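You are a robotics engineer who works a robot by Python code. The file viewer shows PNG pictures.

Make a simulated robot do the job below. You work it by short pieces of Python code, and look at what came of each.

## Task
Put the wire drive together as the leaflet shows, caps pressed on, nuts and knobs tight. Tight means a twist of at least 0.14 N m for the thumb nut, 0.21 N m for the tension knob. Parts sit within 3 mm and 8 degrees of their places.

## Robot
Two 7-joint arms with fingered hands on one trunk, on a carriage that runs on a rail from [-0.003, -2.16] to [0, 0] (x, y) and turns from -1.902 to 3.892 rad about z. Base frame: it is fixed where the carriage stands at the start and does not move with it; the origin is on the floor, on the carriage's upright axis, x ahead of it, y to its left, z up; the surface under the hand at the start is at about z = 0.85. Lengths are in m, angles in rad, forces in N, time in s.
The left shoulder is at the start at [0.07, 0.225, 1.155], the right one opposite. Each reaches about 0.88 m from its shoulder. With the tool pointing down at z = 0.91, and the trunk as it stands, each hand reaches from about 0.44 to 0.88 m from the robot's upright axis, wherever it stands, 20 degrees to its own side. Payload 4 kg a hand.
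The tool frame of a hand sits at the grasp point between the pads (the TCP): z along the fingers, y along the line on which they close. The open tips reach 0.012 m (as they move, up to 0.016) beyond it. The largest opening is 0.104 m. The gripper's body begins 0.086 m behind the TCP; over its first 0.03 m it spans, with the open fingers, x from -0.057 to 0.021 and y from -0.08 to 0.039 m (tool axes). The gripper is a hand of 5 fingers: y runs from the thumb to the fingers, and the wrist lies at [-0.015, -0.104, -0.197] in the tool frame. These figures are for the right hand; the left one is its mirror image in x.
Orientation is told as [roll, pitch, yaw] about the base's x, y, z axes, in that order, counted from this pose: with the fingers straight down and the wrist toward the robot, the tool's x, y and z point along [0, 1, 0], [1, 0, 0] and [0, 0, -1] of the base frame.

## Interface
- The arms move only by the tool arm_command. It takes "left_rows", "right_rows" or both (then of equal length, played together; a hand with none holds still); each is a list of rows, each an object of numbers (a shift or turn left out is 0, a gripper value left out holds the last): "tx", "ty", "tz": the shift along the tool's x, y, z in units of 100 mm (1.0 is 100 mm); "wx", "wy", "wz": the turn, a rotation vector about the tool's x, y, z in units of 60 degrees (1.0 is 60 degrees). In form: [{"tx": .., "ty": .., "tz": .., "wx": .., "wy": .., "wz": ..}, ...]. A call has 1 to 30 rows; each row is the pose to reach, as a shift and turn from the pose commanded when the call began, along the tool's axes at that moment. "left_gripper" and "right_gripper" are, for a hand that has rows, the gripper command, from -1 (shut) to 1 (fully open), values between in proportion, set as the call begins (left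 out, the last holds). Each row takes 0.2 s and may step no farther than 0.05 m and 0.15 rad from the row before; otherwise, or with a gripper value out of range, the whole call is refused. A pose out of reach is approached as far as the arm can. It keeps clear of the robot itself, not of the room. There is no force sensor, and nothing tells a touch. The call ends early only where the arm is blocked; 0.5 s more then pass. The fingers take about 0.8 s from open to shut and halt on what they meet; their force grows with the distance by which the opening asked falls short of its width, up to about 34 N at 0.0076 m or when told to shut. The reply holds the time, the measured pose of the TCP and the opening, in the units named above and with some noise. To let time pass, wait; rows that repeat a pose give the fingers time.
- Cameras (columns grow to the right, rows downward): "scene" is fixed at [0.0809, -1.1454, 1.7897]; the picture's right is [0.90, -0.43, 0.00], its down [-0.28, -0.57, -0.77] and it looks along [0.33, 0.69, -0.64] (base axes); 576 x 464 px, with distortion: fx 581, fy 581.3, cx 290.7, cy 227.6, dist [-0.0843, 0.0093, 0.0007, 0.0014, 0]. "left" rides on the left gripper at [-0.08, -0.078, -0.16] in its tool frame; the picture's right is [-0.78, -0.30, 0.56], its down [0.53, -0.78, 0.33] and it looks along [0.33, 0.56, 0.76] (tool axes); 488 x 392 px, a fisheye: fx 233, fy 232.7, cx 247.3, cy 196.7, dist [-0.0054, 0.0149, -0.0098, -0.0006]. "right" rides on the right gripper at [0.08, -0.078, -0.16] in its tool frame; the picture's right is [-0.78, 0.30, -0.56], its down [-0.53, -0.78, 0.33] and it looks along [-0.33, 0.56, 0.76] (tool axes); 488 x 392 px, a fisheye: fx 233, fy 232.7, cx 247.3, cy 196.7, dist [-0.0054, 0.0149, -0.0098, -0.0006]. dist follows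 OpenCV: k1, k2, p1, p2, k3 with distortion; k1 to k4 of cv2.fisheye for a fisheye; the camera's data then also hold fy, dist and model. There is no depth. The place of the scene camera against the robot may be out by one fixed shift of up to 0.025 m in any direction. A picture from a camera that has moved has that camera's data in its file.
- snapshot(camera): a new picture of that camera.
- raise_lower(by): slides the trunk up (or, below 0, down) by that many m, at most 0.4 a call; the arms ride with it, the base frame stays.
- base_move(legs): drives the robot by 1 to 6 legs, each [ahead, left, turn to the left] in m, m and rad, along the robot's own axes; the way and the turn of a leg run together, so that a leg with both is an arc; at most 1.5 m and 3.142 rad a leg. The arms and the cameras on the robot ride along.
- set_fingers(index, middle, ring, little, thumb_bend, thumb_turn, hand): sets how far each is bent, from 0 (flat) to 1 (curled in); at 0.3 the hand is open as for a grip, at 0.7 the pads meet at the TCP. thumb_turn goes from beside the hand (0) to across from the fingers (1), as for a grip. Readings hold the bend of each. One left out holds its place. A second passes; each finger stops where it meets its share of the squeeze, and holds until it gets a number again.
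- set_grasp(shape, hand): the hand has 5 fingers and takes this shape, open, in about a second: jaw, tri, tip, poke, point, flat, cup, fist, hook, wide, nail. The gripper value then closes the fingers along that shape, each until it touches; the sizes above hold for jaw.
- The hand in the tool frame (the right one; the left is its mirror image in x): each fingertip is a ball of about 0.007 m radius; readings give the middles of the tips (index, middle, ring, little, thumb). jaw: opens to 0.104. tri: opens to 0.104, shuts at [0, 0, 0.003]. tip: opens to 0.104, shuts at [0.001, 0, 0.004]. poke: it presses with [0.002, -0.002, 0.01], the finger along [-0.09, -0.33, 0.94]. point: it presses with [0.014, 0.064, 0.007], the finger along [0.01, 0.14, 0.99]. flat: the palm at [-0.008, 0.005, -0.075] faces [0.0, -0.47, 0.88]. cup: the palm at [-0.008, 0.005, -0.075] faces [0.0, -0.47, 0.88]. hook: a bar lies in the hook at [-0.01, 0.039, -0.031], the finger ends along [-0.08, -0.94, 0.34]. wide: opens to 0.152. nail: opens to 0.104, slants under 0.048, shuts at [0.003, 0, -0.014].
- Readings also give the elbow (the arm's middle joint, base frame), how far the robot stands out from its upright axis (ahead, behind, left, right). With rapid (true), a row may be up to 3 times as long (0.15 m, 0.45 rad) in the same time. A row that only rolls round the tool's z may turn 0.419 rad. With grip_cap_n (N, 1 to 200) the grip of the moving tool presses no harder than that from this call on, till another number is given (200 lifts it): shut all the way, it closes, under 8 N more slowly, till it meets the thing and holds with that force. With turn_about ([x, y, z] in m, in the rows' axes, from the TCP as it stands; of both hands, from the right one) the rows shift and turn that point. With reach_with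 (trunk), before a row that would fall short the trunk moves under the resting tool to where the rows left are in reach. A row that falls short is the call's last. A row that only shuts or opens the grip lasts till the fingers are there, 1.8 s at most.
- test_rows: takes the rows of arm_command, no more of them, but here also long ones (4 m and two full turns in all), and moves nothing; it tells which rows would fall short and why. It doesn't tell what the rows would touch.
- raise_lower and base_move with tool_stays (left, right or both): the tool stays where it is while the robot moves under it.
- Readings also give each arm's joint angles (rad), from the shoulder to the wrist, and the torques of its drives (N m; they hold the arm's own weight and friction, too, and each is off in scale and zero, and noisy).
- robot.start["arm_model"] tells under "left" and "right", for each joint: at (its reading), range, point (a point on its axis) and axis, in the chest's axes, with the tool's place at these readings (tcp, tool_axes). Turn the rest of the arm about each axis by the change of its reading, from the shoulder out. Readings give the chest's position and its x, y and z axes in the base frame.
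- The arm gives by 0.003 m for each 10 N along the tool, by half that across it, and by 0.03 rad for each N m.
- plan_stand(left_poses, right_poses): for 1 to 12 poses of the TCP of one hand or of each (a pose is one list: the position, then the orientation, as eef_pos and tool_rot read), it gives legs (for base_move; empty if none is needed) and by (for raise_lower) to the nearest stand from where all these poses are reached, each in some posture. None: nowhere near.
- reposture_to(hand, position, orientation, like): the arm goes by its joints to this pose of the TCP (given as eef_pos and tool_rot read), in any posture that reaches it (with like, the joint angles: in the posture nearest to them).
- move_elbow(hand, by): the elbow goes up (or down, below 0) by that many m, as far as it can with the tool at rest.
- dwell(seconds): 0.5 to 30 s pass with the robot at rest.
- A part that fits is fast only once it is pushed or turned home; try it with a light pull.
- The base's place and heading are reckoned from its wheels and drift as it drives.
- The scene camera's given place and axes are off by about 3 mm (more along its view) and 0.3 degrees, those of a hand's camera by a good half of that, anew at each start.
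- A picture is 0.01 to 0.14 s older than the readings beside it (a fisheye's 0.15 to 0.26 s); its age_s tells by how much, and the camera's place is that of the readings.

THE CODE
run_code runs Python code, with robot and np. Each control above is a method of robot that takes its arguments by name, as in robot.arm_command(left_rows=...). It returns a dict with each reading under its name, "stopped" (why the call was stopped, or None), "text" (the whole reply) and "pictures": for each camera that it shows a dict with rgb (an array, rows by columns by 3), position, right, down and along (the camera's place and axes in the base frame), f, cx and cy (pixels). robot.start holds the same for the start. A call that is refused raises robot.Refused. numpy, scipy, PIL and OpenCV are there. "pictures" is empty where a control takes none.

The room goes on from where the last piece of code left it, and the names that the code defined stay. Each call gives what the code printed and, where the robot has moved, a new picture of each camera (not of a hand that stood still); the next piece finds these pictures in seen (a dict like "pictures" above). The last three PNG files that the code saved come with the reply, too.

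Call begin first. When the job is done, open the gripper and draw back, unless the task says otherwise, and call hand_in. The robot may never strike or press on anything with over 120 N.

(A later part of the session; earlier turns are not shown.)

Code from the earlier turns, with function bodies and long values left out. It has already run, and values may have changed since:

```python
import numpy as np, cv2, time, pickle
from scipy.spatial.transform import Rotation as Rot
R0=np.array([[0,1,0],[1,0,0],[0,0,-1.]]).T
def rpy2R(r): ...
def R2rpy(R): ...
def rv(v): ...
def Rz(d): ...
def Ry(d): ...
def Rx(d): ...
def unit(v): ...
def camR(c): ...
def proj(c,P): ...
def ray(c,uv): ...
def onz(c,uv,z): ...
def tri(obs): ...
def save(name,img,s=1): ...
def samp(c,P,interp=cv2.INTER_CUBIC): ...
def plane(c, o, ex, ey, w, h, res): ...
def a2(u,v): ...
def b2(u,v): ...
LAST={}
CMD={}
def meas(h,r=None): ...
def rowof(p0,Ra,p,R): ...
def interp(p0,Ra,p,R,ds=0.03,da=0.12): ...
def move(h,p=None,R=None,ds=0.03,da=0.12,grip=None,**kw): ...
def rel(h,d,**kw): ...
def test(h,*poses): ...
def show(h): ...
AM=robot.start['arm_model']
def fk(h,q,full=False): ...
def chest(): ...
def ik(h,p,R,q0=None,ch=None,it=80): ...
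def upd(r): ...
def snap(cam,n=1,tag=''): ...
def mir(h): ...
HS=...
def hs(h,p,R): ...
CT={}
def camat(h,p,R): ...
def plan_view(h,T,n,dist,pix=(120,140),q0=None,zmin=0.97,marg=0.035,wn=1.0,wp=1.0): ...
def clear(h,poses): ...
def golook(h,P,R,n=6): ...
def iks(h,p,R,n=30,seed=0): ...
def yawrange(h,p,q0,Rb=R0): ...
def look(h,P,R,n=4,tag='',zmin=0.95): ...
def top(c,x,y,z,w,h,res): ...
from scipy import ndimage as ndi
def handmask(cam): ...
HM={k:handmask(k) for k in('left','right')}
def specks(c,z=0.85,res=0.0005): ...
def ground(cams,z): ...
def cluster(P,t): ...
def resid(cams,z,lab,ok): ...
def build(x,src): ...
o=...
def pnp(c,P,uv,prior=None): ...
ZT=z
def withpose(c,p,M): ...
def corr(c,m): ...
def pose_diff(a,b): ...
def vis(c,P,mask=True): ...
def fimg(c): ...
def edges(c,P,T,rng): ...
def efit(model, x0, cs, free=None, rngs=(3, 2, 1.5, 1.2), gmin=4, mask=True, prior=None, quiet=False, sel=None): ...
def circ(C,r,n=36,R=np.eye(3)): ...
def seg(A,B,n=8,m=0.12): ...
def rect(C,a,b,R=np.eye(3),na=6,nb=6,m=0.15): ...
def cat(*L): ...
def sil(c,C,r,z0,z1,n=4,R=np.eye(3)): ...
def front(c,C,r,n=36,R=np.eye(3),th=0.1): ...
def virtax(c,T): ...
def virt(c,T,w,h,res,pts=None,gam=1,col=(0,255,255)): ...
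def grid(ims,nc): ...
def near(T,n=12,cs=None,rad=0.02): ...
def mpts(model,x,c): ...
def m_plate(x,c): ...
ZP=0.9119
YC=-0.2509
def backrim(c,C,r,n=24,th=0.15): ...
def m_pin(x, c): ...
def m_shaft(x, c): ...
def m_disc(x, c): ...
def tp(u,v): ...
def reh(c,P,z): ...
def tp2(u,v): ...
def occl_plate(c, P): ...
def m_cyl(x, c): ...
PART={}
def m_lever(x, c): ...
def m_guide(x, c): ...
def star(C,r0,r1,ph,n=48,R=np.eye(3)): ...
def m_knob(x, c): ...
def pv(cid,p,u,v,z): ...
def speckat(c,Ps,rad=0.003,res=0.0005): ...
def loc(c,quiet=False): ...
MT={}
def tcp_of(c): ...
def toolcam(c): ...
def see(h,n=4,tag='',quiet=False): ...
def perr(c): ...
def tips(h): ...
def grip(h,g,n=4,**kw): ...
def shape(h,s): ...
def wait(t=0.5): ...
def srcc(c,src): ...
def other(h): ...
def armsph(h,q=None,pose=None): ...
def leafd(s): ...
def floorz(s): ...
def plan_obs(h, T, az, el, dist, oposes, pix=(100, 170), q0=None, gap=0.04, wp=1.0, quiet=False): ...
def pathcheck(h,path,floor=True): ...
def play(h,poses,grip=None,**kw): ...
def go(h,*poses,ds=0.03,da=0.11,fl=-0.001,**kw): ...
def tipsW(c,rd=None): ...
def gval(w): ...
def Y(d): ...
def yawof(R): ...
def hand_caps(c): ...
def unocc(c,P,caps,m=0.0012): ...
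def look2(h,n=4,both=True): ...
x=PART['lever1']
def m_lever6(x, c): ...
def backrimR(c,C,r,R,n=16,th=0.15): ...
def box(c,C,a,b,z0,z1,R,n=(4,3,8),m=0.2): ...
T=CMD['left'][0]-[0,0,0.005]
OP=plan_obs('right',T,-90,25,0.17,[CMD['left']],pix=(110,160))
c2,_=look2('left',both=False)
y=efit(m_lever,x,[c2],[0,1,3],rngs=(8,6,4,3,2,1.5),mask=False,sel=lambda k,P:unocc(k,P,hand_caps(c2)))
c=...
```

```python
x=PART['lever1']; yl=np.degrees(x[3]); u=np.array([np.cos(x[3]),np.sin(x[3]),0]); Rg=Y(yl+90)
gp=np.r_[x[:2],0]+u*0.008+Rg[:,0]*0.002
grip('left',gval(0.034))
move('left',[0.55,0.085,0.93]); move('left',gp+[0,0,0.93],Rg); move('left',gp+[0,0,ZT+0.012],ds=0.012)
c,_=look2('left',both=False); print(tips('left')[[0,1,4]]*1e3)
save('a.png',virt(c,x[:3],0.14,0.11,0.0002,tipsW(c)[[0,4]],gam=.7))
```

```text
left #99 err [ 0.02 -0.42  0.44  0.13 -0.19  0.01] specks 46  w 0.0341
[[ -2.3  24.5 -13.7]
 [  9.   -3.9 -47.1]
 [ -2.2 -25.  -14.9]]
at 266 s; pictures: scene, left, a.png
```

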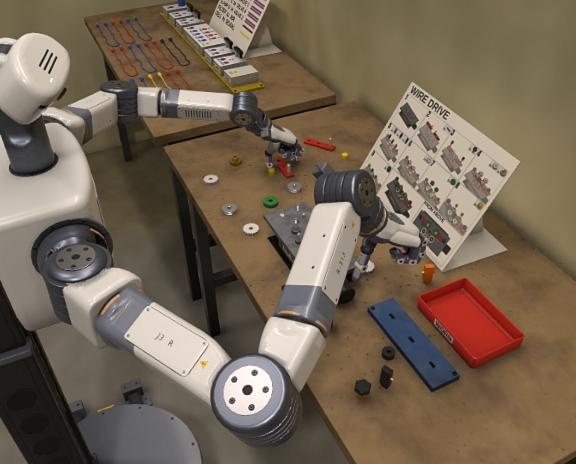

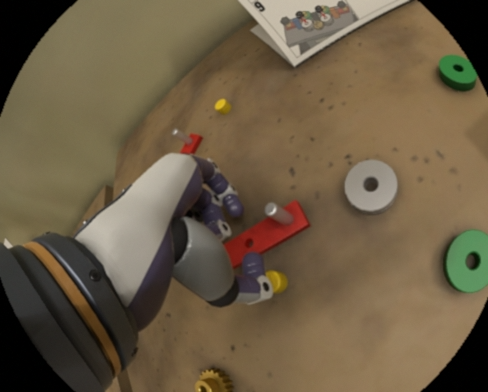

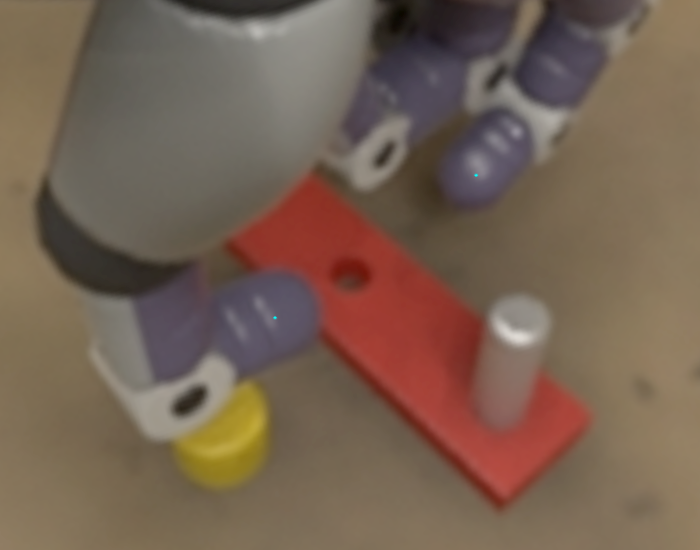

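```python
rel('left',[0,0,0.05],ds=0.012); shape('left','tri'); grip('left',gval(0.032))
gp=np.r_[x[:2],0]-u*0.002
move('left',gp+[0,0,0.875],ds=0.015); move('left',gp+[0,0,ZT+0.0115],ds=0.005)
c,_=look2('left',both=False); print(tips('left')[[0,1,4]]*1e3)
grip('left',-1,n=6,grip_cap_n=4)
c1,_=look2('left',both=False); print(tips('left')[[0,1,4]]*1e3)
rel('left',[0,0,0.006],ds=0.002)
c2,_=look2('left',both=False); print(tips('left')[[0,1,4]]*1e3)
ims=[]
for k,dz in((c,0),(c1,0),(c2,0.005)):
    x0=np.r_[x[:2],0.858+dz,0,0,x[3]]
    y=efit(m_lever6,x0,[k],rngs=(6,4,3,2,1.5),mask=False,sel=lambda kk,P:unocc(kk,P,hand_caps(k)))
    p,R=tcp_of(k); print('tool',R.T@(y[:3]-p)*1e3,'up',rv(y[3:])[:,2], 'tips',((tipsW(k)[[0,1,4]]-y[:3])@rv(y[3:])*1e3).round(1).tolist())
    ims.append(virt(k,p-[0,0.01,.005],0.10,0.09,0.0002,np.r_[mpts(m_lever6,y,k),tipsW(k)[[0,1,4]]],gam=.7))
save('a.png',grid(ims,3))
```

```text
left #100 err [-0.92  0.08  0.62  0.14 -0.15  0.02] specks 47  w 0.0324
[[ -8.1  22.6   3.6]
 [  9.3  22.7   4.8]
 [ -0.3 -24.1   2.3]]
  left #101 err [-0.91  0.08  0.91  0.11 -0.2   0.  ] specks 48  w 0.0225
[[ -8.3  18.9   4.8]
 [  7.6  17.9   3.4]
 [  1.  -18.1   3.2]]
  left #102 err [-0.1  -0.3   1.36  0.15 -0.22  0.01] specks 46  w 0.0169
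[[ -8.8  13.    2.7]
 [  9.2  13.6   3.1]
 [ -1.1 -10.5   2.3]]
  fit [ 0.6769  0.1232  0.8585 -0.0159  0.0158 -1.5851] n 77 views 1 mad 0.24
tool [-2.2505  0.6733  3.7173] up [ 0.0202 -0.0001  0.9998] tips [[6.1, 21.8, 0.6], [-11.3, 22.2, -0.5], [-2.3, -24.8, 0.9]]
  fit [ 0.6768  0.1232  0.8583 -0.0199  0.012  -1.5885] n 68 views 1 mad 0.27
tool [-2.2368  0.5568  4.2095] up [0.0203 0.0049 0.9998] tips [[6.2, 18.3, -0.2], [-9.7, 17.4, 1.3], [-3.4, -18.6, 0.6]]
  fit [ 0.6773  0.1232  0.8569 -0.0251  0.0109 -1.6179] n 61 views 1 mad 0.21
tool [-1.9106  0.1827 12.1469] up [0.023  0.0084 0.9997] tips [[6.7, 12.7, 9.7], [-11.3, 12.9, 9.5], [-0.5, -11.0, 9.6]]
at 278 s; pictures: scene, left, a.png
```

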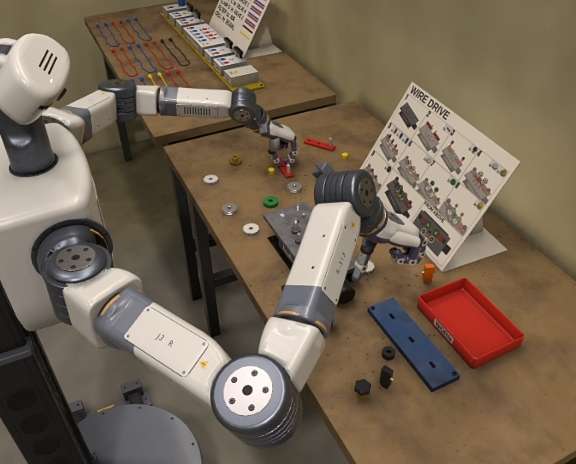

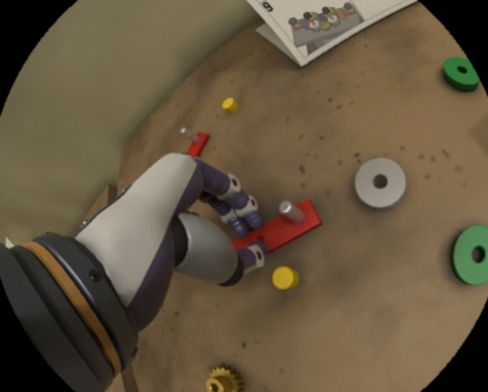

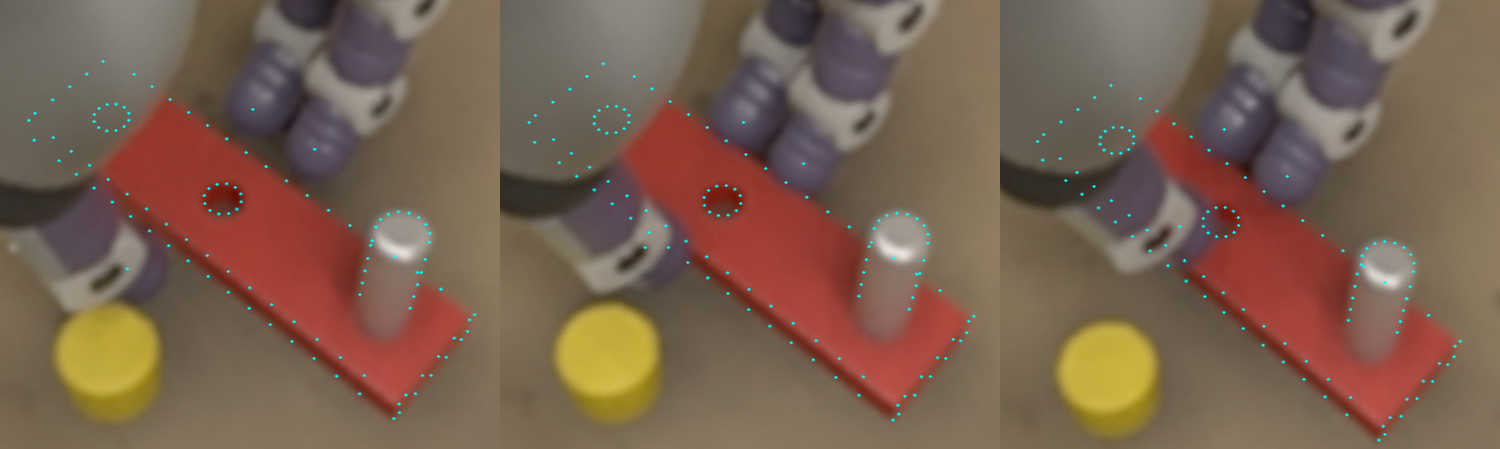

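```python
def tlog(h): 
    t=tips(h)[[0,1,4]]*1e3; print('  t',LAST['time'],'w %.1f'%(LAST[h+'_gripper_width']*1e3),t.round(1).tolist())
wait(0.5); tlog('left')
rel('left',[0,0,0.008]); grip('left',gval(0.032)); tlog('left')
move('left',gp+[0,0,ZT+0.0112],ds=0.004); tlog('left')
grip('left',-1,n=1,grip_cap_n=5); tlog('left')
for i in range(6): wait(0.5); tlog('left')
c1,_=look2('left',both=False)
y=efit(m_lever6,np.r_[x[:2],0.858,0,0,x[3]],[c1],rngs=(6,4,3,2,1.5),mask=False,sel=lambda kk,P:unocc(kk,P,hand_caps(c1)))
save('a.png',virt(c1,tcp_of(c1)[0]-[0,0.01,.005],0.10,0.09,0.00012,np.r_[tipsW(c1)[[0,1,4]]],gam=.7))
```

```text
t 278.3 w 16.2 [[-8.8, 13.0, 2.7], [8.8, 13.2, 2.5], [-1.1, -10.5, 2.3]]
  t 280.4 w 31.9 [[-8.4, 23.2, 4.1], [9.2, 23.4, 4.0], [0.4, -24.1, 3.3]]
  t 281.5 w 32.0 [[-8.4, 23.2, 4.1], [9.2, 23.4, 4.0], [0.4, -24.1, 3.3]]
  t 282.2 w 17.9 [[-8.8, 15.6, 5.2], [8.9, 16.0, 3.3], [0.8, -21.0, 2.9]]
  t 282.7 w 17.9 [[-9.3, 15.3, 4.4], [8.3, 15.5, 4.0], [0.2, -18.7, 3.4]]
  t 283.2 w 18.2 [[-9.3, 15.3, 4.4], [8.3, 15.5, 4.0], [0.2, -18.7, 3.4]]
  t 283.7 w 18.2 [[-9.3, 15.3, 4.4], [8.3, 15.5, 4.0], [0.2, -18.7, 3.4]]
  t 284.2 w 18.2 [[-9.3, 15.3, 4.4], [8.3, 15.5, 4.0], [0.2, -18.7, 3.4]]
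  t 284.8 w 18.2 [[-9.3, 15.3, 4.4], [8.3, 15.5, 4.0], [0.2, -18.7, 3.4]]
  t 285.3 w 18.2 [[-9.3, 15.3, 4.4], [8.3, 15.5, 4.0], [0.2, -18.7, 3.4]]
  left #103 err [-0.12 -0.39  1.66  0.16 -0.22  0.  ] specks 46  w 0.0182
  fit [ 0.6762  0.1231  0.8577 -0.0259  0.0111 -1.6303] n 68 views 1 mad 0.29
at 286 s; pictures: scene, left, a.png
```

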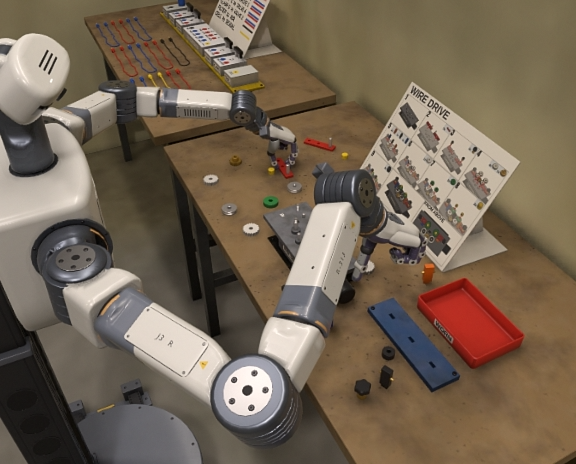

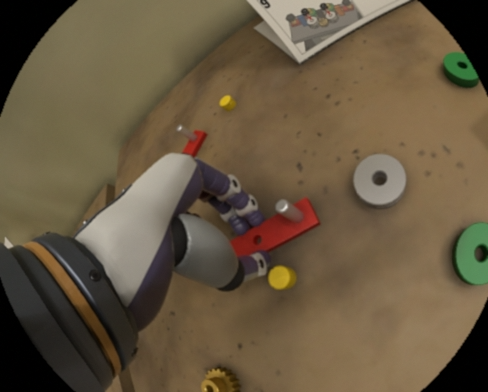

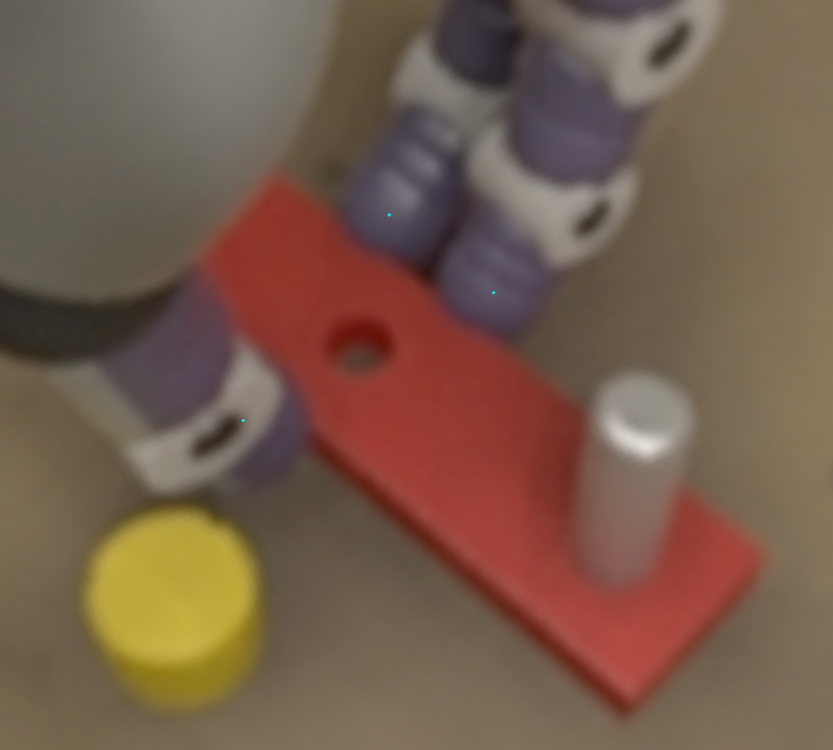

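```python
rel('left',[0.035,0.0,0.0005],ds=0.005); tlog('left')
grip('left',gval(0.034)); rel('left',[0,0,0.06],ds=0.012); rel('left',[0,0.03,0.0])
c,_=look2('left',both=False)
shape('left','nail'); grip('left',gval(0.034))
def m_leverT(x,c): # pivot xyz(top), yaw, thickness
    R=rv([0,0,x[3]]); C=x[:3]
    return cat(box(c,C+R@[.004,0,0],.098,.024,-x[4],0,R,n=(16,5,2),m=.08),circ(C,.0038,12,R)[:2],circ(C+R@[-.032,0,0],.0038,12,R)[:2])
for n,x0 in(('lever1',np.r_[0.6812,0.1231,0.857,-1.5754,0.007]),('lever2',np.r_[PART['lever2'][:4],0.007])):
    efit(m_leverT,x0,near(x0[:3],14),rngs=(2,1.5,1.2,1))
y=efit(m_leverT,np.r_[0.711,0.123,0.857,-1.6,0.007],[c],[0,1,3],rngs=(8,6,4,3,2,1.5),mask=False,sel=lambda k,P:unocc(k,P,hand_caps(c)))
PART['lever1'][:4]=y[:4]
save('a.png',virt(c,y[:3],0.14,0.11,0.0002,mpts(m_leverT,y,c),gam=.7))
```

```text
t 287.9 w 17.9 [[-7.8, 15.6, 5.4], [8.3, 15.5, 4.0], [0.0, -20.7, 2.5]]
  left #104 err [ 0.12  0.17  1.07  0.14 -0.16  0.02] specks 47  w 0.0327
  fit [ 0.6812  0.123   0.8576 -1.5745  0.0069] n 1144 views 13 mad 0.15
  fit [ 0.8282  0.1885  0.857  -0.9781  0.0066] n 1071 views 12 mad 0.16
  fit [ 0.7129  0.1226  0.857  -1.6485  0.007 ] n 85 views 1 mad 0.11
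at 296 s; pictures: scene, left, a.png
```

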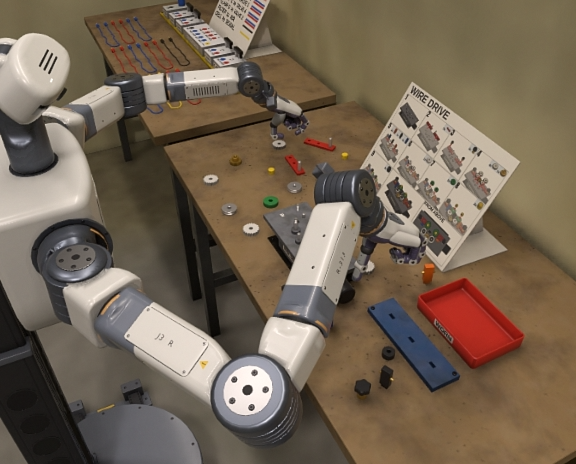

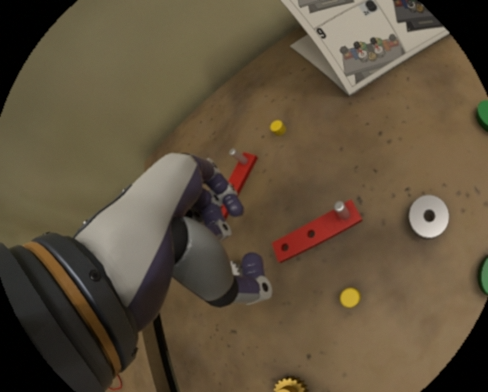

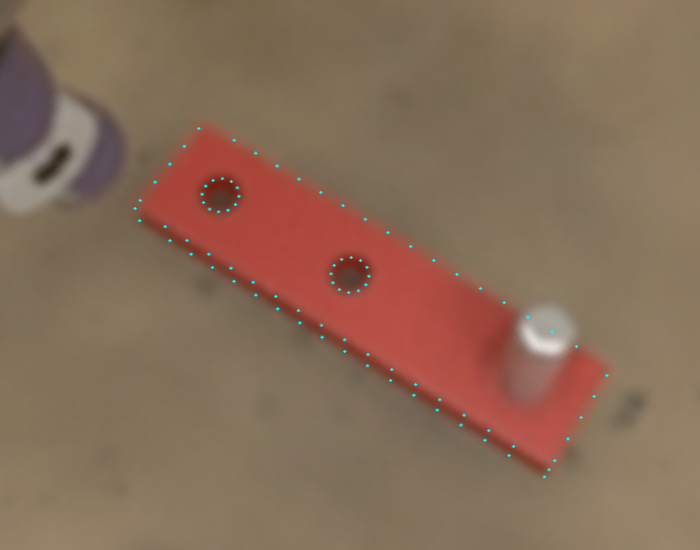

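```python
src=r'''
def sync(c,g=0.35):
    h=c['cam']; p,R=tcp_of(c); pc,Rc=CMD[h]
    CMD[h]=(pc+g*(p-pc),rv(g*Rot.from_matrix(R@Rc.T).as_rotvec())@Rc)
def tlog(h): 
    t=tips(h)[[0,1,4]]*1e3; print('  t',LAST['time'],'w %.1f'%(LAST[h+'_gripper_width']*1e3),t.round(1).tolist())
def hand_caps(c):
    p,R=tcp_of(c); t=np.array(c['rd'][c['cam']+'_fingertips']); L=[]; nail=c['rd'][c['cam']+'_shape']=='nail'
    for i,sg in((0,1),(1,1),(4,-1)):
        a=t[i]
        if a[2]<-0.03: continue
        if nail: b=a+([0,0.017,-0.009] if sg>0 else [0,-0.023,-0.005])
        else: b=a+[0,sg*0.010,-0.016]
        d=b+[0,sg*0.008,-0.05] if sg>0 else b+[0,0.0,-0.03]
        L+=[(p+R@a,p+R@b,0.0075 if sg>0 else 0.0087),(p+R@b,p+R@d,0.009 if sg>0 else 0.011)]
        if sg<0: L+=[(p+R@(d+[0,0,-.005]),p+R@(d+[0,.012,-.04]),0.0155)]
    return L
def m_lever6(x,c): # pivot hole (top face) xyz, rotvec
    R=rv(x[3:6]); C=x[:3]; pin=C+R@[.04,0,0]
    return cat(box(c,C+R@[.004,0,0],.098,.0238,-.0068,0,R,n=(16,5,2),m=.08),circ(C,.0038,12,R)[:2],circ(C+R@[-.032,0,0],.0038,12,R)[:2],sil(c,pin,.005,0.002,.025,5,R))
def fit6(model,x0,c,o=None,rngs=(6,4,3,2,1.5),prior=None,free=None,quiet=True,extra=[],gmin=4):
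    caps=hand_caps(c)+list(extra)
    return efit(model,x0,[k for k in(c,o) if k is not None],free,rngs=rngs,mask=False,sel=lambda k,P:unocc(k,P,caps),prior=prior,quiet=quiet,gmin=gmin)
def rep(y,c):
    p,R=tcp_of(c); Q=rv(y[3:6]); print('  part',y[:3],'up deg',np.degrees(Q[:2,2]).round(1),'yaw %.1f'%np.degrees(np.arctan2(Q[1,0],Q[0,0])),'in tool',(R.T@(y[:3]-p)*1e3).round(2))
def totool(y,c):
    p,R=tcp_of(c); return R.T@(y[:3]-p),R.T@rv(y[3:6])
def fromtool(g,pose):
    p,R=pose; return np.r_[p+R@g[0],Rot.from_matrix(R@g[1]).as_rotvec()]
def handfor(g,P,Q):
    R=Q@g[1].T; return np.array(P)-R@g[0],R
def pic(model,y,cs,T=None,w=0.1,h=0.09,res=0.0002,c=None,gam=.7,name='a.png'):
    ims=[]
    for k in cs:
        if k is None: continue
        P=mpts(model,y,k) if model else np.zeros((0,3))
        if c is not None and len(P): P=P[unocc(k,P,hand_caps(c))]
        ims.append(virt(k,y[:3] if T is None else T,w,h,res,P,gam=gam))
    save(name,grid(ims,len(ims)))
'''
open('lib8.py','w').write(src); exec(src)
sync(c,0.7)
x=PART['lever1']; yl=np.degrees(x[3]); u=np.array([np.cos(x[3]),np.sin(x[3]),0]); Rg=Y(yl+90)
gp=np.r_[x[:2],0]+u*0.008+Rg[:,0]*0.002
grip('left',gval(0.034))
move('left',gp+[0,0,0.89],Rg,ds=0.015); move('left',gp+[0,0,ZT+0.002],ds=0.01); move('left',gp+[0,0,ZT-0.0072],ds=0.003)
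c,_=look2('left',both=False); tlog('left')
grip('left',-1,n=1,grip_cap_n=5); tlog('left'); wait(1.0); tlog('left')
c1,_=look2('left',both=False)
rel('left',[0,0,0.008],ds=0.008); wait(0.5); tlog('left')
c2,_=look2('left',both=False)
ims=[]
for k,dz in((c,0),(c1,0),(c2,0.007)):
    y=fit6(m_lever6,np.r_[x[:2],0.8572+dz,0,0,x[3]],k); rep(y,k)
    ims.append(virt(k,y[:3],0.10,0.09,0.0002,np.r_[mpts(m_lever6,y,k),tipsW(k)[[0,4]]],gam=.7))
save('a.png',grid(ims,3))
```

```text
left #105 err [ 0.04 -0.19  0.71 -0.3  -0.04  0.09] specks 37  w 0.0347
  t 301.0 w 34.7 [[-1.8, 23.5, -13.9], [9.2, -4.5, -46.9], [-0.8, -24.9, -14.5]]
  t 302.1 w 20.4 [[-3.0, 16.4, -13.4], [8.4, -3.6, -49.5], [-1.9, -19.1, -15.2]]
  t 303.1 w 19.0 [[-3.0, 16.4, -13.4], [10.1, -2.6, -56.7], [-3.6, -17.9, -15.2]]
  left #106 err [-0.29  0.03  0.94 -0.28 -0.02  0.1 ] specks 37  w 0.0188
  t 304.9 w 18.9 [[-3.3, 15.3, -13.2], [10.1, -2.6, -56.7], [-3.6, -17.9, -15.2]]
  left #107 err [-0.55 -0.16  0.06 -0.27  0.02  0.06] specks 37  w 0.0189
  part [0.7129 0.1227 0.8574] up deg [-2.4 -0.9] yaw -94.0 in tool [  6.16  -0.09 -13.72]
  part [0.7125 0.1224 0.8578] up deg [-2.4 -1.2] yaw -94.1 in tool [  5.69  -0.07 -13.89]
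  part [0.7146 0.1238 0.8614] up deg [-24.  -10.1] yaw -89.9 in tool [  7.5    2.12 -10.4 ]
at 305 s; pictures: scene, left, a.png
```

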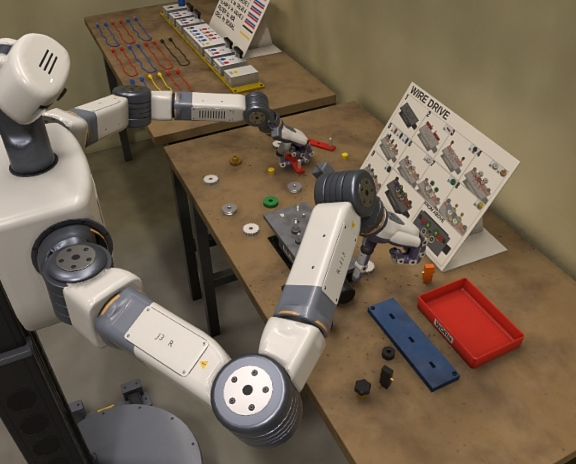

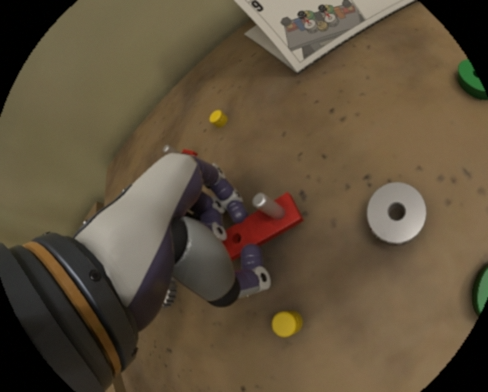

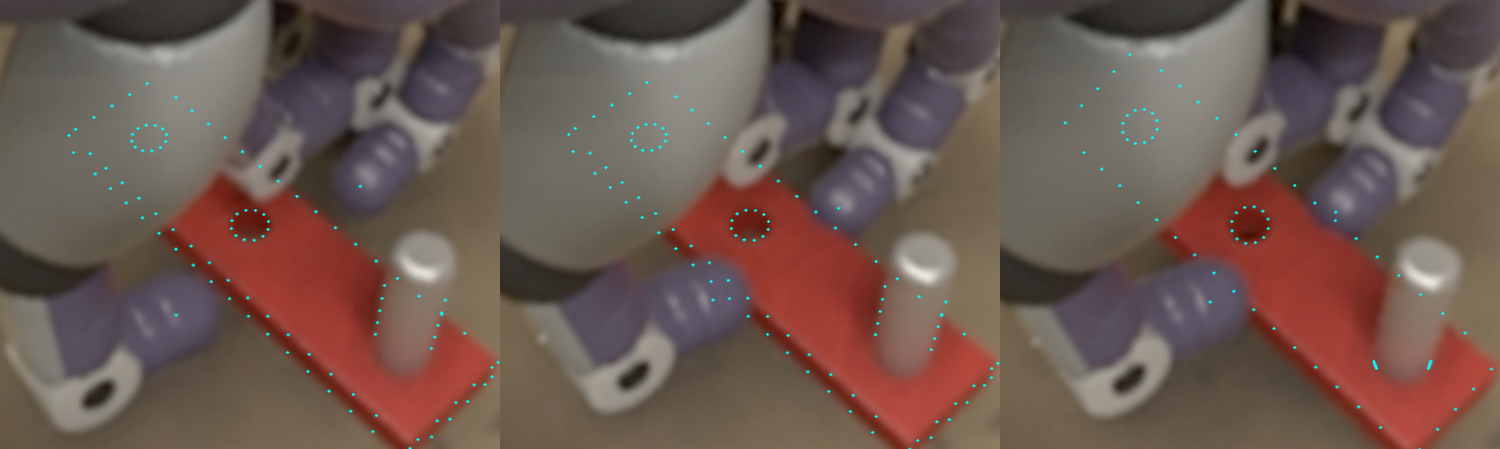

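```python
src=r'''
def m_lever6(x,c): # pivot hole (top face) xyz, rotvec
    R=rv(x[3:6]); C=x[:3]; pin=C+R@[.04,0,0]
    P,T,u=circ(pin+R@[0,0,.0283],.0042,16,R); d=c['position']-P
    return cat(box(c,C+R@[.004,0,0],.098,.0238,-.0068,0,R,n=(16,5,2),m=.08),circ(C,.0038,12,R)[:2],circ(C+R@[-.032,0,0],.0038,12,R)[:2],sil(c,pin,.005,0.002,.025,5,R),(P,T,(u*d).sum(1)<0.0))
def pri(x0,sp=0.003,sa=0.05):
    x0=np.array(x0); Q0=rv(x0[3:6])
    return lambda x:np.r_[(x[:3]-x0[:3])/sp,Rot.from_matrix(rv(x[3:6])@Q0.T).as_rotvec()/sa]*0.2
XS=0.5904; XSH=0.5494; XSL=0.5699; XC=0.5391
'''
open('lib9.py','w').write(src); exec(src)
x0=np.r_[0.7123,0.1224,0.8645,0,0,x[3]]
y=fit6(m_lever6,x0,c2,prior=pri(x0),rngs=(3,2,1.5,1.2)); rep(y,c2); g=totool(y,c2)
rel('left',[0,0,0.11],ds=0.008); tlog('left')
Pt=np.array([XS,YC+.076,ZP+0.007]); Qt=Rz(-90)
hp=(Pt+[-g[0][1],-g[0][0],0.032+g[0][2]],R0)
move('left',[hp[0][0],hp[0][1],CMD['left'][0][2]],R0,ds=0.015,da=0.05); move('left',hp[0],ds=0.008); tlog('left')
for az,el in((-90,20),(-60,20),(-120,20)):
    OP=plan_obs('right',Pt+[0,0.01,0.015],az,el,0.17,[hp,(hp[0]-[0,0,.033],R0)],pix=(110,160))
```

```text
part [0.7115 0.1216 0.8663] up deg [ 1.7 -0.3] yaw -95.1 in tool [  4.97  -0.76 -15.29]
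  t 308.6 w 18.9 [[-3.3, 15.3, -13.2], [10.1, -2.6, -56.7], [-3.6, -17.9, -15.2]]
  t 314.7 w 18.9 [[-3.3, 15.3, -13.2], [10.1, -2.6, -56.7], [-3.6, -17.9, -15.2]]
right [ 0.618  -0.3521  0.9712] [11. 13.  5.] D 0.263 az -95 el 57 [ 65. 161.] gap 0.040 [ 1.54  0.65 -1.47  1.56  1.34 -1.26  0.93]
right [ 0.6672 -0.3321  0.9527] [10. 33. 20.] D 0.247 az -53 el 55 [ 65. 152.] gap 0.108 [ 1.57  0.2  -1.53  0.7   1.67 -1.49  0.23]
right [ 0.6475 -0.3143  1.0137] [-29. -27.  61.] D 0.257 az -125 el 31 [109. 115.] gap 0.039 [ 1.4   0.83 -1.46  1.88  0.66 -0.54  0.39]
at 315 s; pictures: scene, left
```

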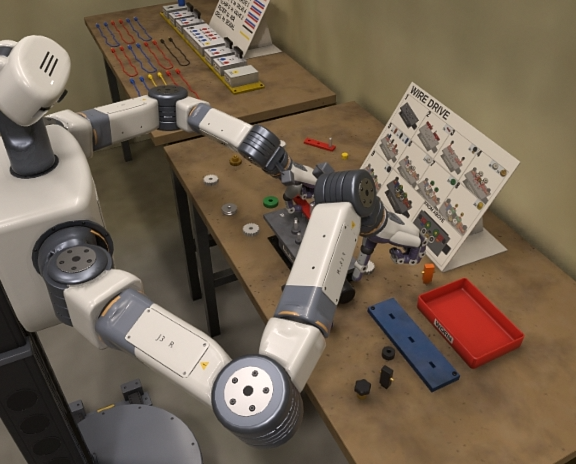

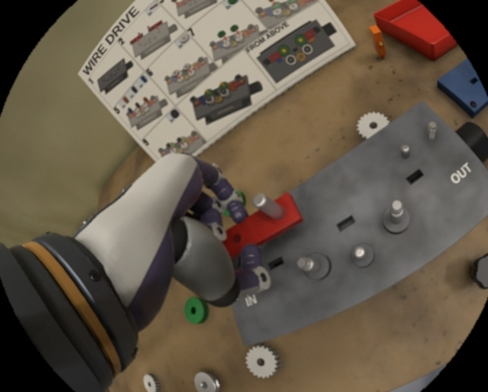

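```python
src=r'''
QN=np.array([1.7,.55,-1.6,1.8,1.1,-1.25,1.1])
def plan_obs(h,T,az,el,dist,oposes,gap=0.035,N=60000,wz=1.0,nshow=1,seed=0):
    rg=np.random.default_rng(seed); T=np.array(T,float); o=other(h); lo,hi=np.array(AM[h]['range']).T
    so=[armsph(o,ik(o,p,R,QN)[0]) for p,R in oposes]; ro=np.concatenate([x[1] for x in so]); so=np.concatenate([x[0] for x in so])
    A=np.radians(az+rg.uniform(-45,45,N)); E=np.radians(el+rg.uniform(-8,22,N)); D=dist+rg.uniform(0,0.13,N)
    n=np.c_[np.cos(A)*np.cos(E),np.sin(A)*np.cos(E),np.sin(E)]; C=T+n*D[:,None]
    m=ndi.binary_erosion(HM[h],iterations=38); pv=np.argwhere(m[::4,::4])[:,::-1]*4.; pv=pv[(pv[:,0]<300) if h=='right' else (pv[:,0]>195)]
    px=pv[rg.integers(len(pv),size=N)]; t,M=MT[h]; k=withpose(CT[h][2],t,M); u=ray(k,px) # in tool frame
    def frame(a,b):
        b=b-a*(a*b).sum(1)[:,None]; b/=np.linalg.norm(b,axis=1)[:,None]; return np.stack([a,b,np.cross(a,b)],-1)
    roll=np.radians(rg.uniform(-80,80,N)); F=frame(-n,np.tile([0,0,-1.],(N,1))); F=Rot.from_rotvec(-n*roll[:,None]).as_matrix()@F
    R=F@frame(u,np.tile([0,0,1.],(N,1))).transpose(0,2,1); P=C-R@t
    s=P[:,None]+np.einsum('nij,kj->nki',R,HS[:,:3]*mir(h)); r=HS[:,3]; sf=s.reshape(-1,3)
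    ok=((leafd(sf).reshape(N,-1)-r).min(1)>0.04)&((s[...,2]-r-floorz(sf).reshape(N,-1)).min(1)>0.005)
    i=np.where(ok)[0]; g=np.full(len(i),9.)
    for a,b in zip(so,ro): g=np.minimum(g,(np.linalg.norm(s[i]-a,axis=2)-r-b).min(1))
    i=i[g>gap]; tilt=np.degrees(Rot.from_matrix(R[i]@R0.T).magnitude())
    cost=(D[i]-dist)/0.04+np.abs(np.degrees(E[i])-el)/12+wz*np.abs(np.degrees(A[i])-az)/25+(tilt/70)**2
    out=[]
    for j in np.argsort(cost)[:150]:
        k=i[j]; q,e=ik(h,P[k],R[k],QN,it=30)
        if e>1e-3 or np.minimum(q-lo,hi-q).min()<0.2 or q[5]>-0.35 or q[3]<0.5: continue
        s1,r1=armsph(h,q); g=(np.linalg.norm(s1[:,None]-so[None],axis=2)-r1[:,None]-ro[None]).min()
        if g<gap or (s1[:,2]-r1-floorz(s1)).min()<0.005: continue
        print(h,P[k],np.degrees(R2rpy(R[k])).round(),'D %.3f az %.0f el %.0f'%(D[k],np.degrees(A[k]),np.degrees(E[k])),px[k],'gap %.3f'%g,q.round(2))
        out.append((P[k],R[k]))
        if len(out)>=nshow: break
    return out[0] if out else None
'''
open('lib10.py','w').write(src); exec(src)
for az,el in((-90,20),(-60,20),(-130,20)):
    OP=plan_obs('right',Pt+[0,0.01,0.015],az,el,0.15,[hp,(hp[0]-[0,0,.033],R0)],nshow=3)
```

```text
right [ 0.7449 -0.2106  0.959 ] [-24. -28.  84.] D 0.176 az -87 el 30 [88. 88.] gap 0.047 [ 1.27  0.33 -1.24  0.99  2.08 -0.62 -1.35]
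right [ 0.7373 -0.2553  0.9569] [ -9. -29.  65.] D 0.206 az -91 el 33 [ 68. 116.] gap 0.047 [ 1.32  0.46 -1.36  1.12  2.05 -0.53 -0.94]
right [ 0.735  -0.2702  0.9542] [-25. -28.  83.] D 0.224 az -91 el 21 [124.  68.] gap 0.057 [ 1.24  0.48 -1.24  1.11  2.12 -0.63 -1.38]
right [ 0.7459 -0.1564  0.957 ] [-19. -34.  89.] D 0.153 az -76 el 33 [ 60. 120.] gap 0.053 [ 1.26  0.09 -1.07  0.61  2.19 -0.89 -1.6 ]
right [ 0.7529 -0.1593  0.9662] [-40. -18. 107.] D 0.158 az -74 el 29 [124.  44.] gap 0.040 [ 1.32  0.13 -1.19  0.71  2.13 -0.85 -1.86]
right [ 0.7447 -0.1755  0.9609] [-35. -22. 105.] D 0.171 az -78 el 27 [128.  64.] gap 0.035 [ 1.31  0.17 -1.19  0.74  2.17 -0.88 -1.8 ]
right [ 0.6552 -0.3238  1.0292] [-50. -37.  68.] D 0.234 az -125 el 21 [84. 84.] gap 0.038 [ 1.42  0.86 -1.64  1.95 -0.28 -0.57  1.08]
right [ 0.6667 -0.3155  1.0286] [-45. -41.  71.] D 0.235 az -121 el 22 [ 72. 104.] gap 0.047 [ 1.29  0.85 -1.48  1.86 -0.28 -0.37  1.1 ]
right [ 0.6103 -0.3845  1.0072] [-34. -27.  45.] D 0.278 az -131 el 25 [104.  56.] gap 0.060 [ 1.6   0.95 -1.77  2.13  0.21 -0.87  0.96]
at 315 s; pictures: none, as the robot has not moved
```

```python
OPR=(np.array([0.735,-0.2702,0.958]),rpy2R(np.radians([-25,-28,83])))
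go('right',([0.68,-0.42,1.06],OPR[1]),(OPR[0]+[0,-0.03,0.05],OPR[1]),OPR)
c,o=look2('left',6)
x0=fromtool(g,tcp_of(c)); y=fit6(m_lever6,x0,c,o,prior=pri(x0),rngs=(4,3,2,1.5,1.2)); rep(y,c)
pic(m_lever6,y,[c,o],w=0.11,h=0.1,res=0.00015,c=c)
```

```text
left #108 err [-0.47  0.15 -0.49 -0.02 -0.1  -0.16] specks 42 18 w 0.0189
  part [ 0.5909 -0.1741  0.9492] up deg [ 0.1 -2.4] yaw -90.7 in tool [  5.61   0.17 -14.08]
at 320 s; pictures: scene, right, a.png
```

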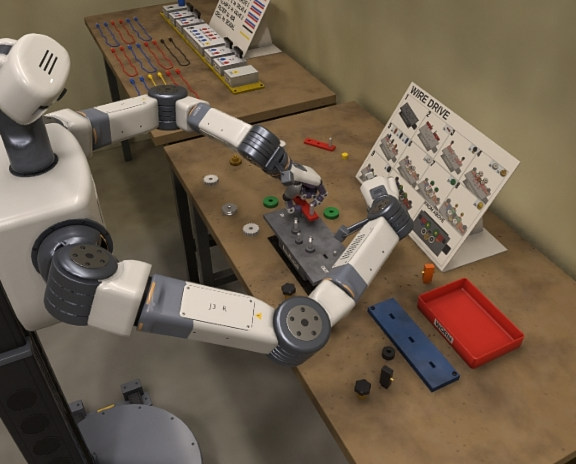

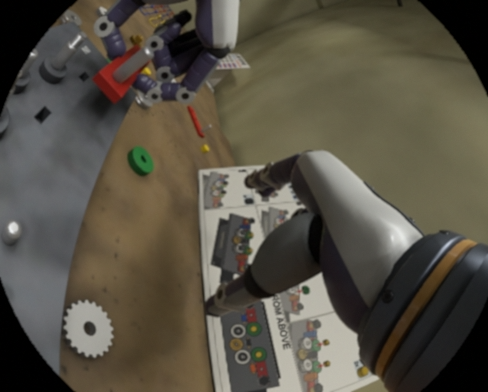

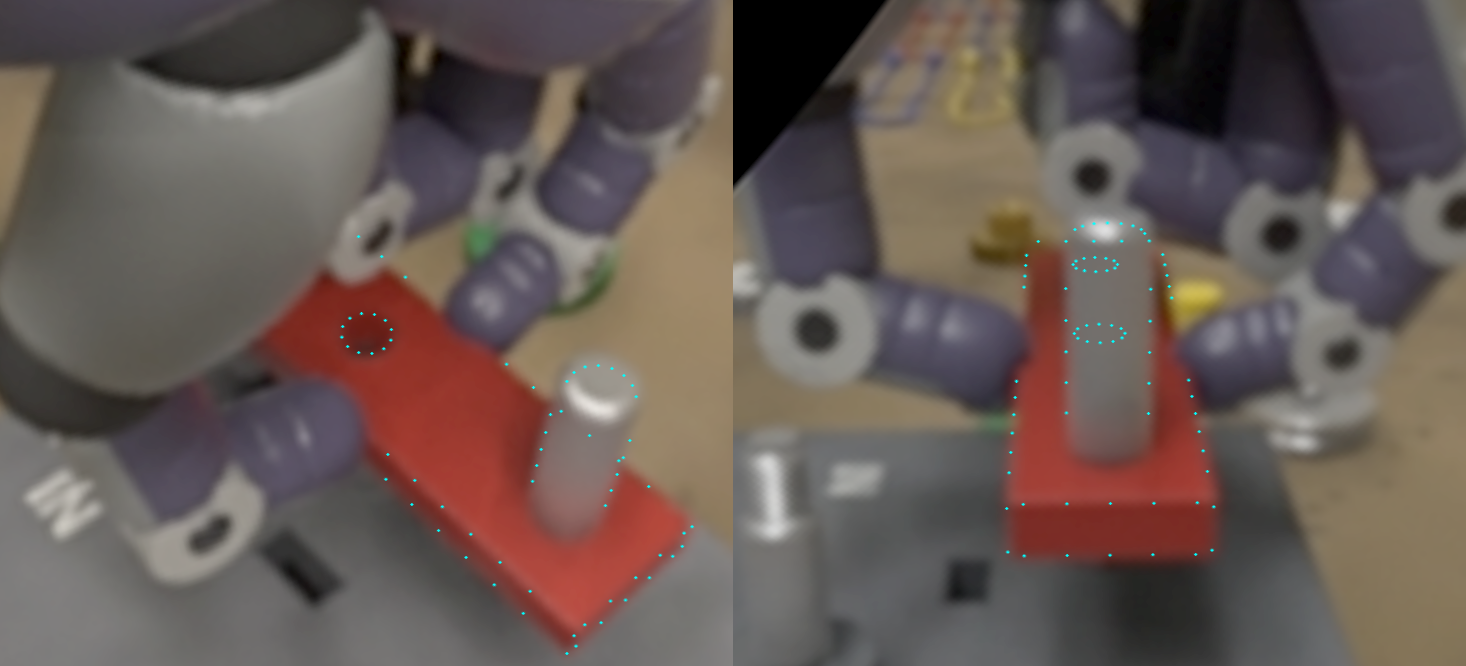

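```python
XS=0.5903
g=totool(y,c); sync(c,0.3)
move('left',*handfor(g,[XS,YC+.076,0.9375],Qt),ds=0.006,da=0.02)
c,o=look2('left',6)
x0=fromtool(g,tcp_of(c)); y=fit6(m_lever6,x0,c,o,prior=pri(x0),rngs=(3,2,1.5,1.2)); rep(y,c)
def holes(y):
    Q=rv(y[3:6]); return y[:3]+Q@[0,0,-.007],y[:3]+Q@[-.032,0,-.007]
a,b=holes(y); print((a-[XS,YC+.076,ZP])*1e3,(b-[XS,YC+.108,ZP])*1e3)
pic(m_lever6,y,[c,o],w=0.11,h=0.1,res=0.00018,c=c)
```

```text
left #110 err [0.03 0.08 0.29 0.02 0.2  0.02] specks 42 20 w 0.0189
  part [ 0.5907 -0.1748  0.9367] up deg [0.3 1. ] yaw -90.2 in tool [  5.69   0.51 -13.04]
[ 0.3752 -0.0036 17.8509] [ 0.496  -0.0087 17.2893]
at 322 s; pictures: scene, left, a.png
```

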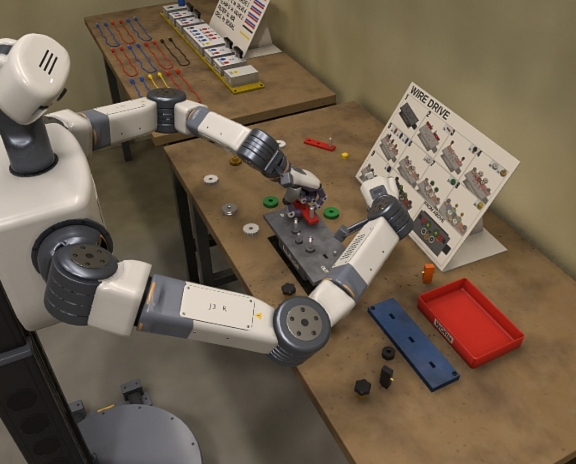

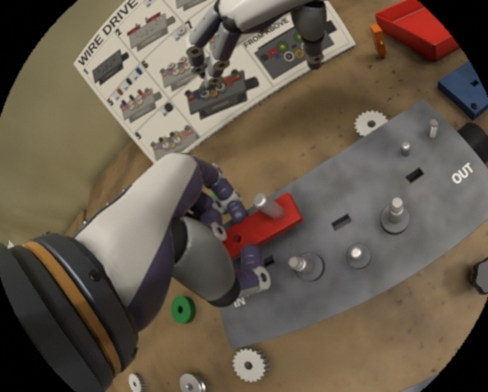

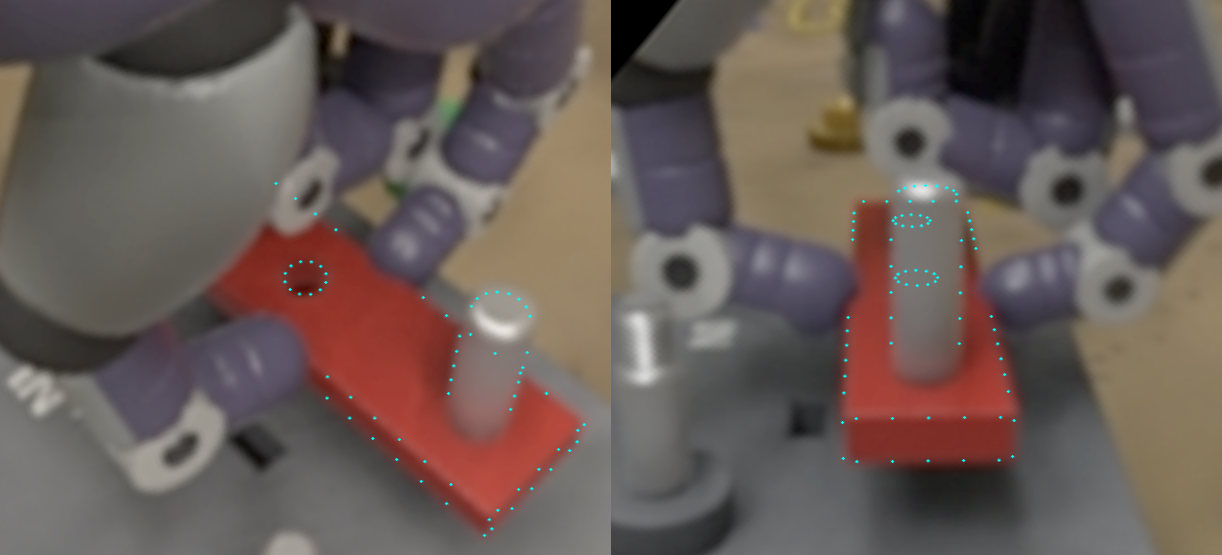

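```python
g=totool(y,c)
for i,dz in enumerate((-0.005,-0.006)):
    rel('left',[-0.0003 if i==0 else 0,0,dz],ds=0.0015)
    c,o=look2('left',4)
    x0=fromtool(g,tcp_of(c)); y=fit6(m_lever6,x0,c,o,prior=pri(x0),rngs=(3,2,1.5,1.2)); rep(y,c)
    a,b=holes(y); print((a-[XS,YC+.076,ZP])*1e3,(b-[XS,YC+.108,ZP])*1e3)
    if np.linalg.norm(totool(y,c)[0]-g[0])>0.002: break
pic(m_lever6,y,[c,o],w=0.11,h=0.1,res=0.00018,c=c)
```

```text
left #112 err [-0.43  0.31  0.18  0.01  0.19  0.01] specks 39 20 w 0.0189
  part [ 0.59   -0.1744  0.9317] up deg [1.4 0.5] yaw -90.6 in tool [  5.85   0.57 -13.12]
[-0.4489  0.4473 12.8225] [-0.1405  0.4444 12.5295]
  left #114 err [ 0.08 -0.1   0.14  0.02  0.22 -0.04] specks 38 20 w 0.0185
  part [ 0.5907 -0.1753  0.9251] up deg [ 0.6 -3.1] yaw -90.0 in tool [  5.38   0.7  -12.52]
[ 0.2977 -0.0203  6.1984] [ 0.2907 -0.0661  7.9103]
at 325 s; pictures: scene, left, a.png
```

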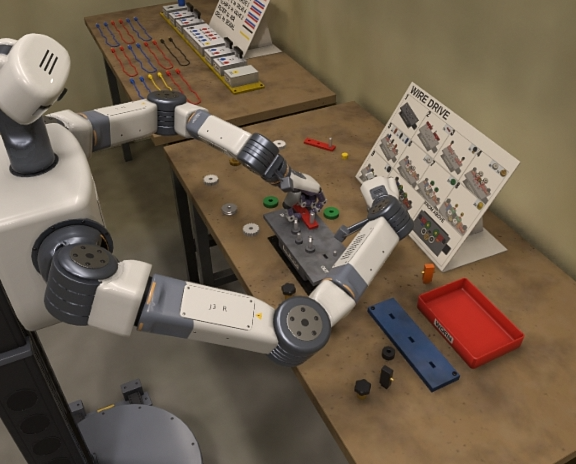

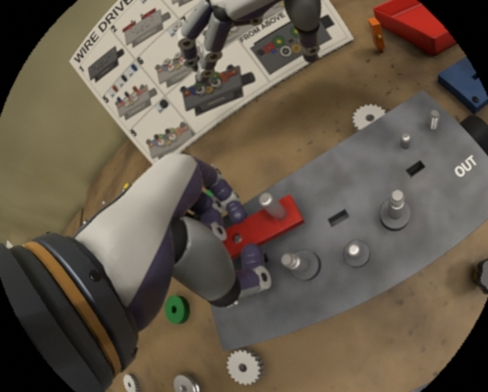

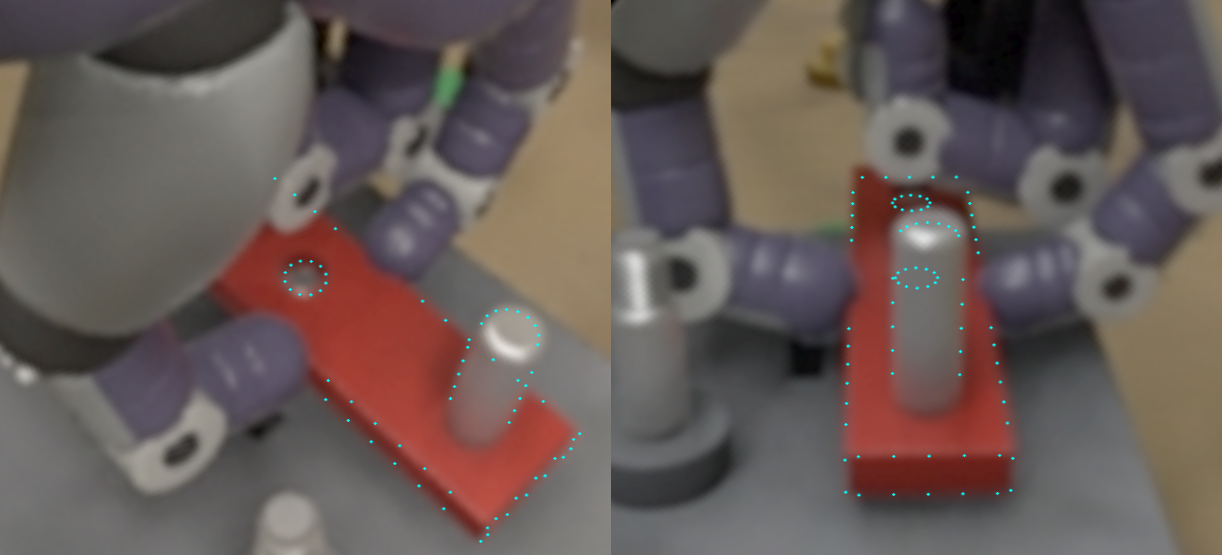

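```python
g=totool(y,c)
for i,dz in enumerate((-0.003,-0.003)):
    rel('left',[0,0,dz],ds=0.001)
    c,o=look2('left',4)
    x0=fromtool(g,tcp_of(c)); y=fit6(m_lever6,x0,c,o,prior=pri(x0,sa=.1),rngs=(4,3,2,1.5,1.2)); rep(y,c)
    a,b=holes(y); print((a-[XS,YC+.076,ZP])*1e3,(b-[XS,YC+.108,ZP])*1e3, tcp_of(c)[0][2]-ZP)
    if b[2]-a[2]>0.005: break
pic(m_lever6,y,[c,o],w=0.11,h=0.1,res=0.00018,c=c)
```

```text
left #116 err [ 0.37 -0.06  0.37  0.    0.22 -0.03] specks 38 16 w 0.0186
  part [ 0.5908 -0.1752  0.9225] up deg [ 0.6 -2.1] yaw -89.9 in tool [  5.42   0.55 -12.71]
[ 0.441  -0.0398  3.6218] [ 0.3913 -0.0624  4.8231] -0.0018579538008780538
  left #118 err [ 0.23 -0.48  0.69 -0.02  0.23 -0.  ] specks 38 17 w 0.0186
  part [ 0.5908 -0.1749  0.9197] up deg [ 0.8 -0.8] yaw -89.9 in tool [  6.14   0.64 -12.63]
[0.3647 0.0883 0.8295] [0.3307 0.0854 1.2567] -0.004537876641087624
at 328 s; pictures: scene, left, a.png
```

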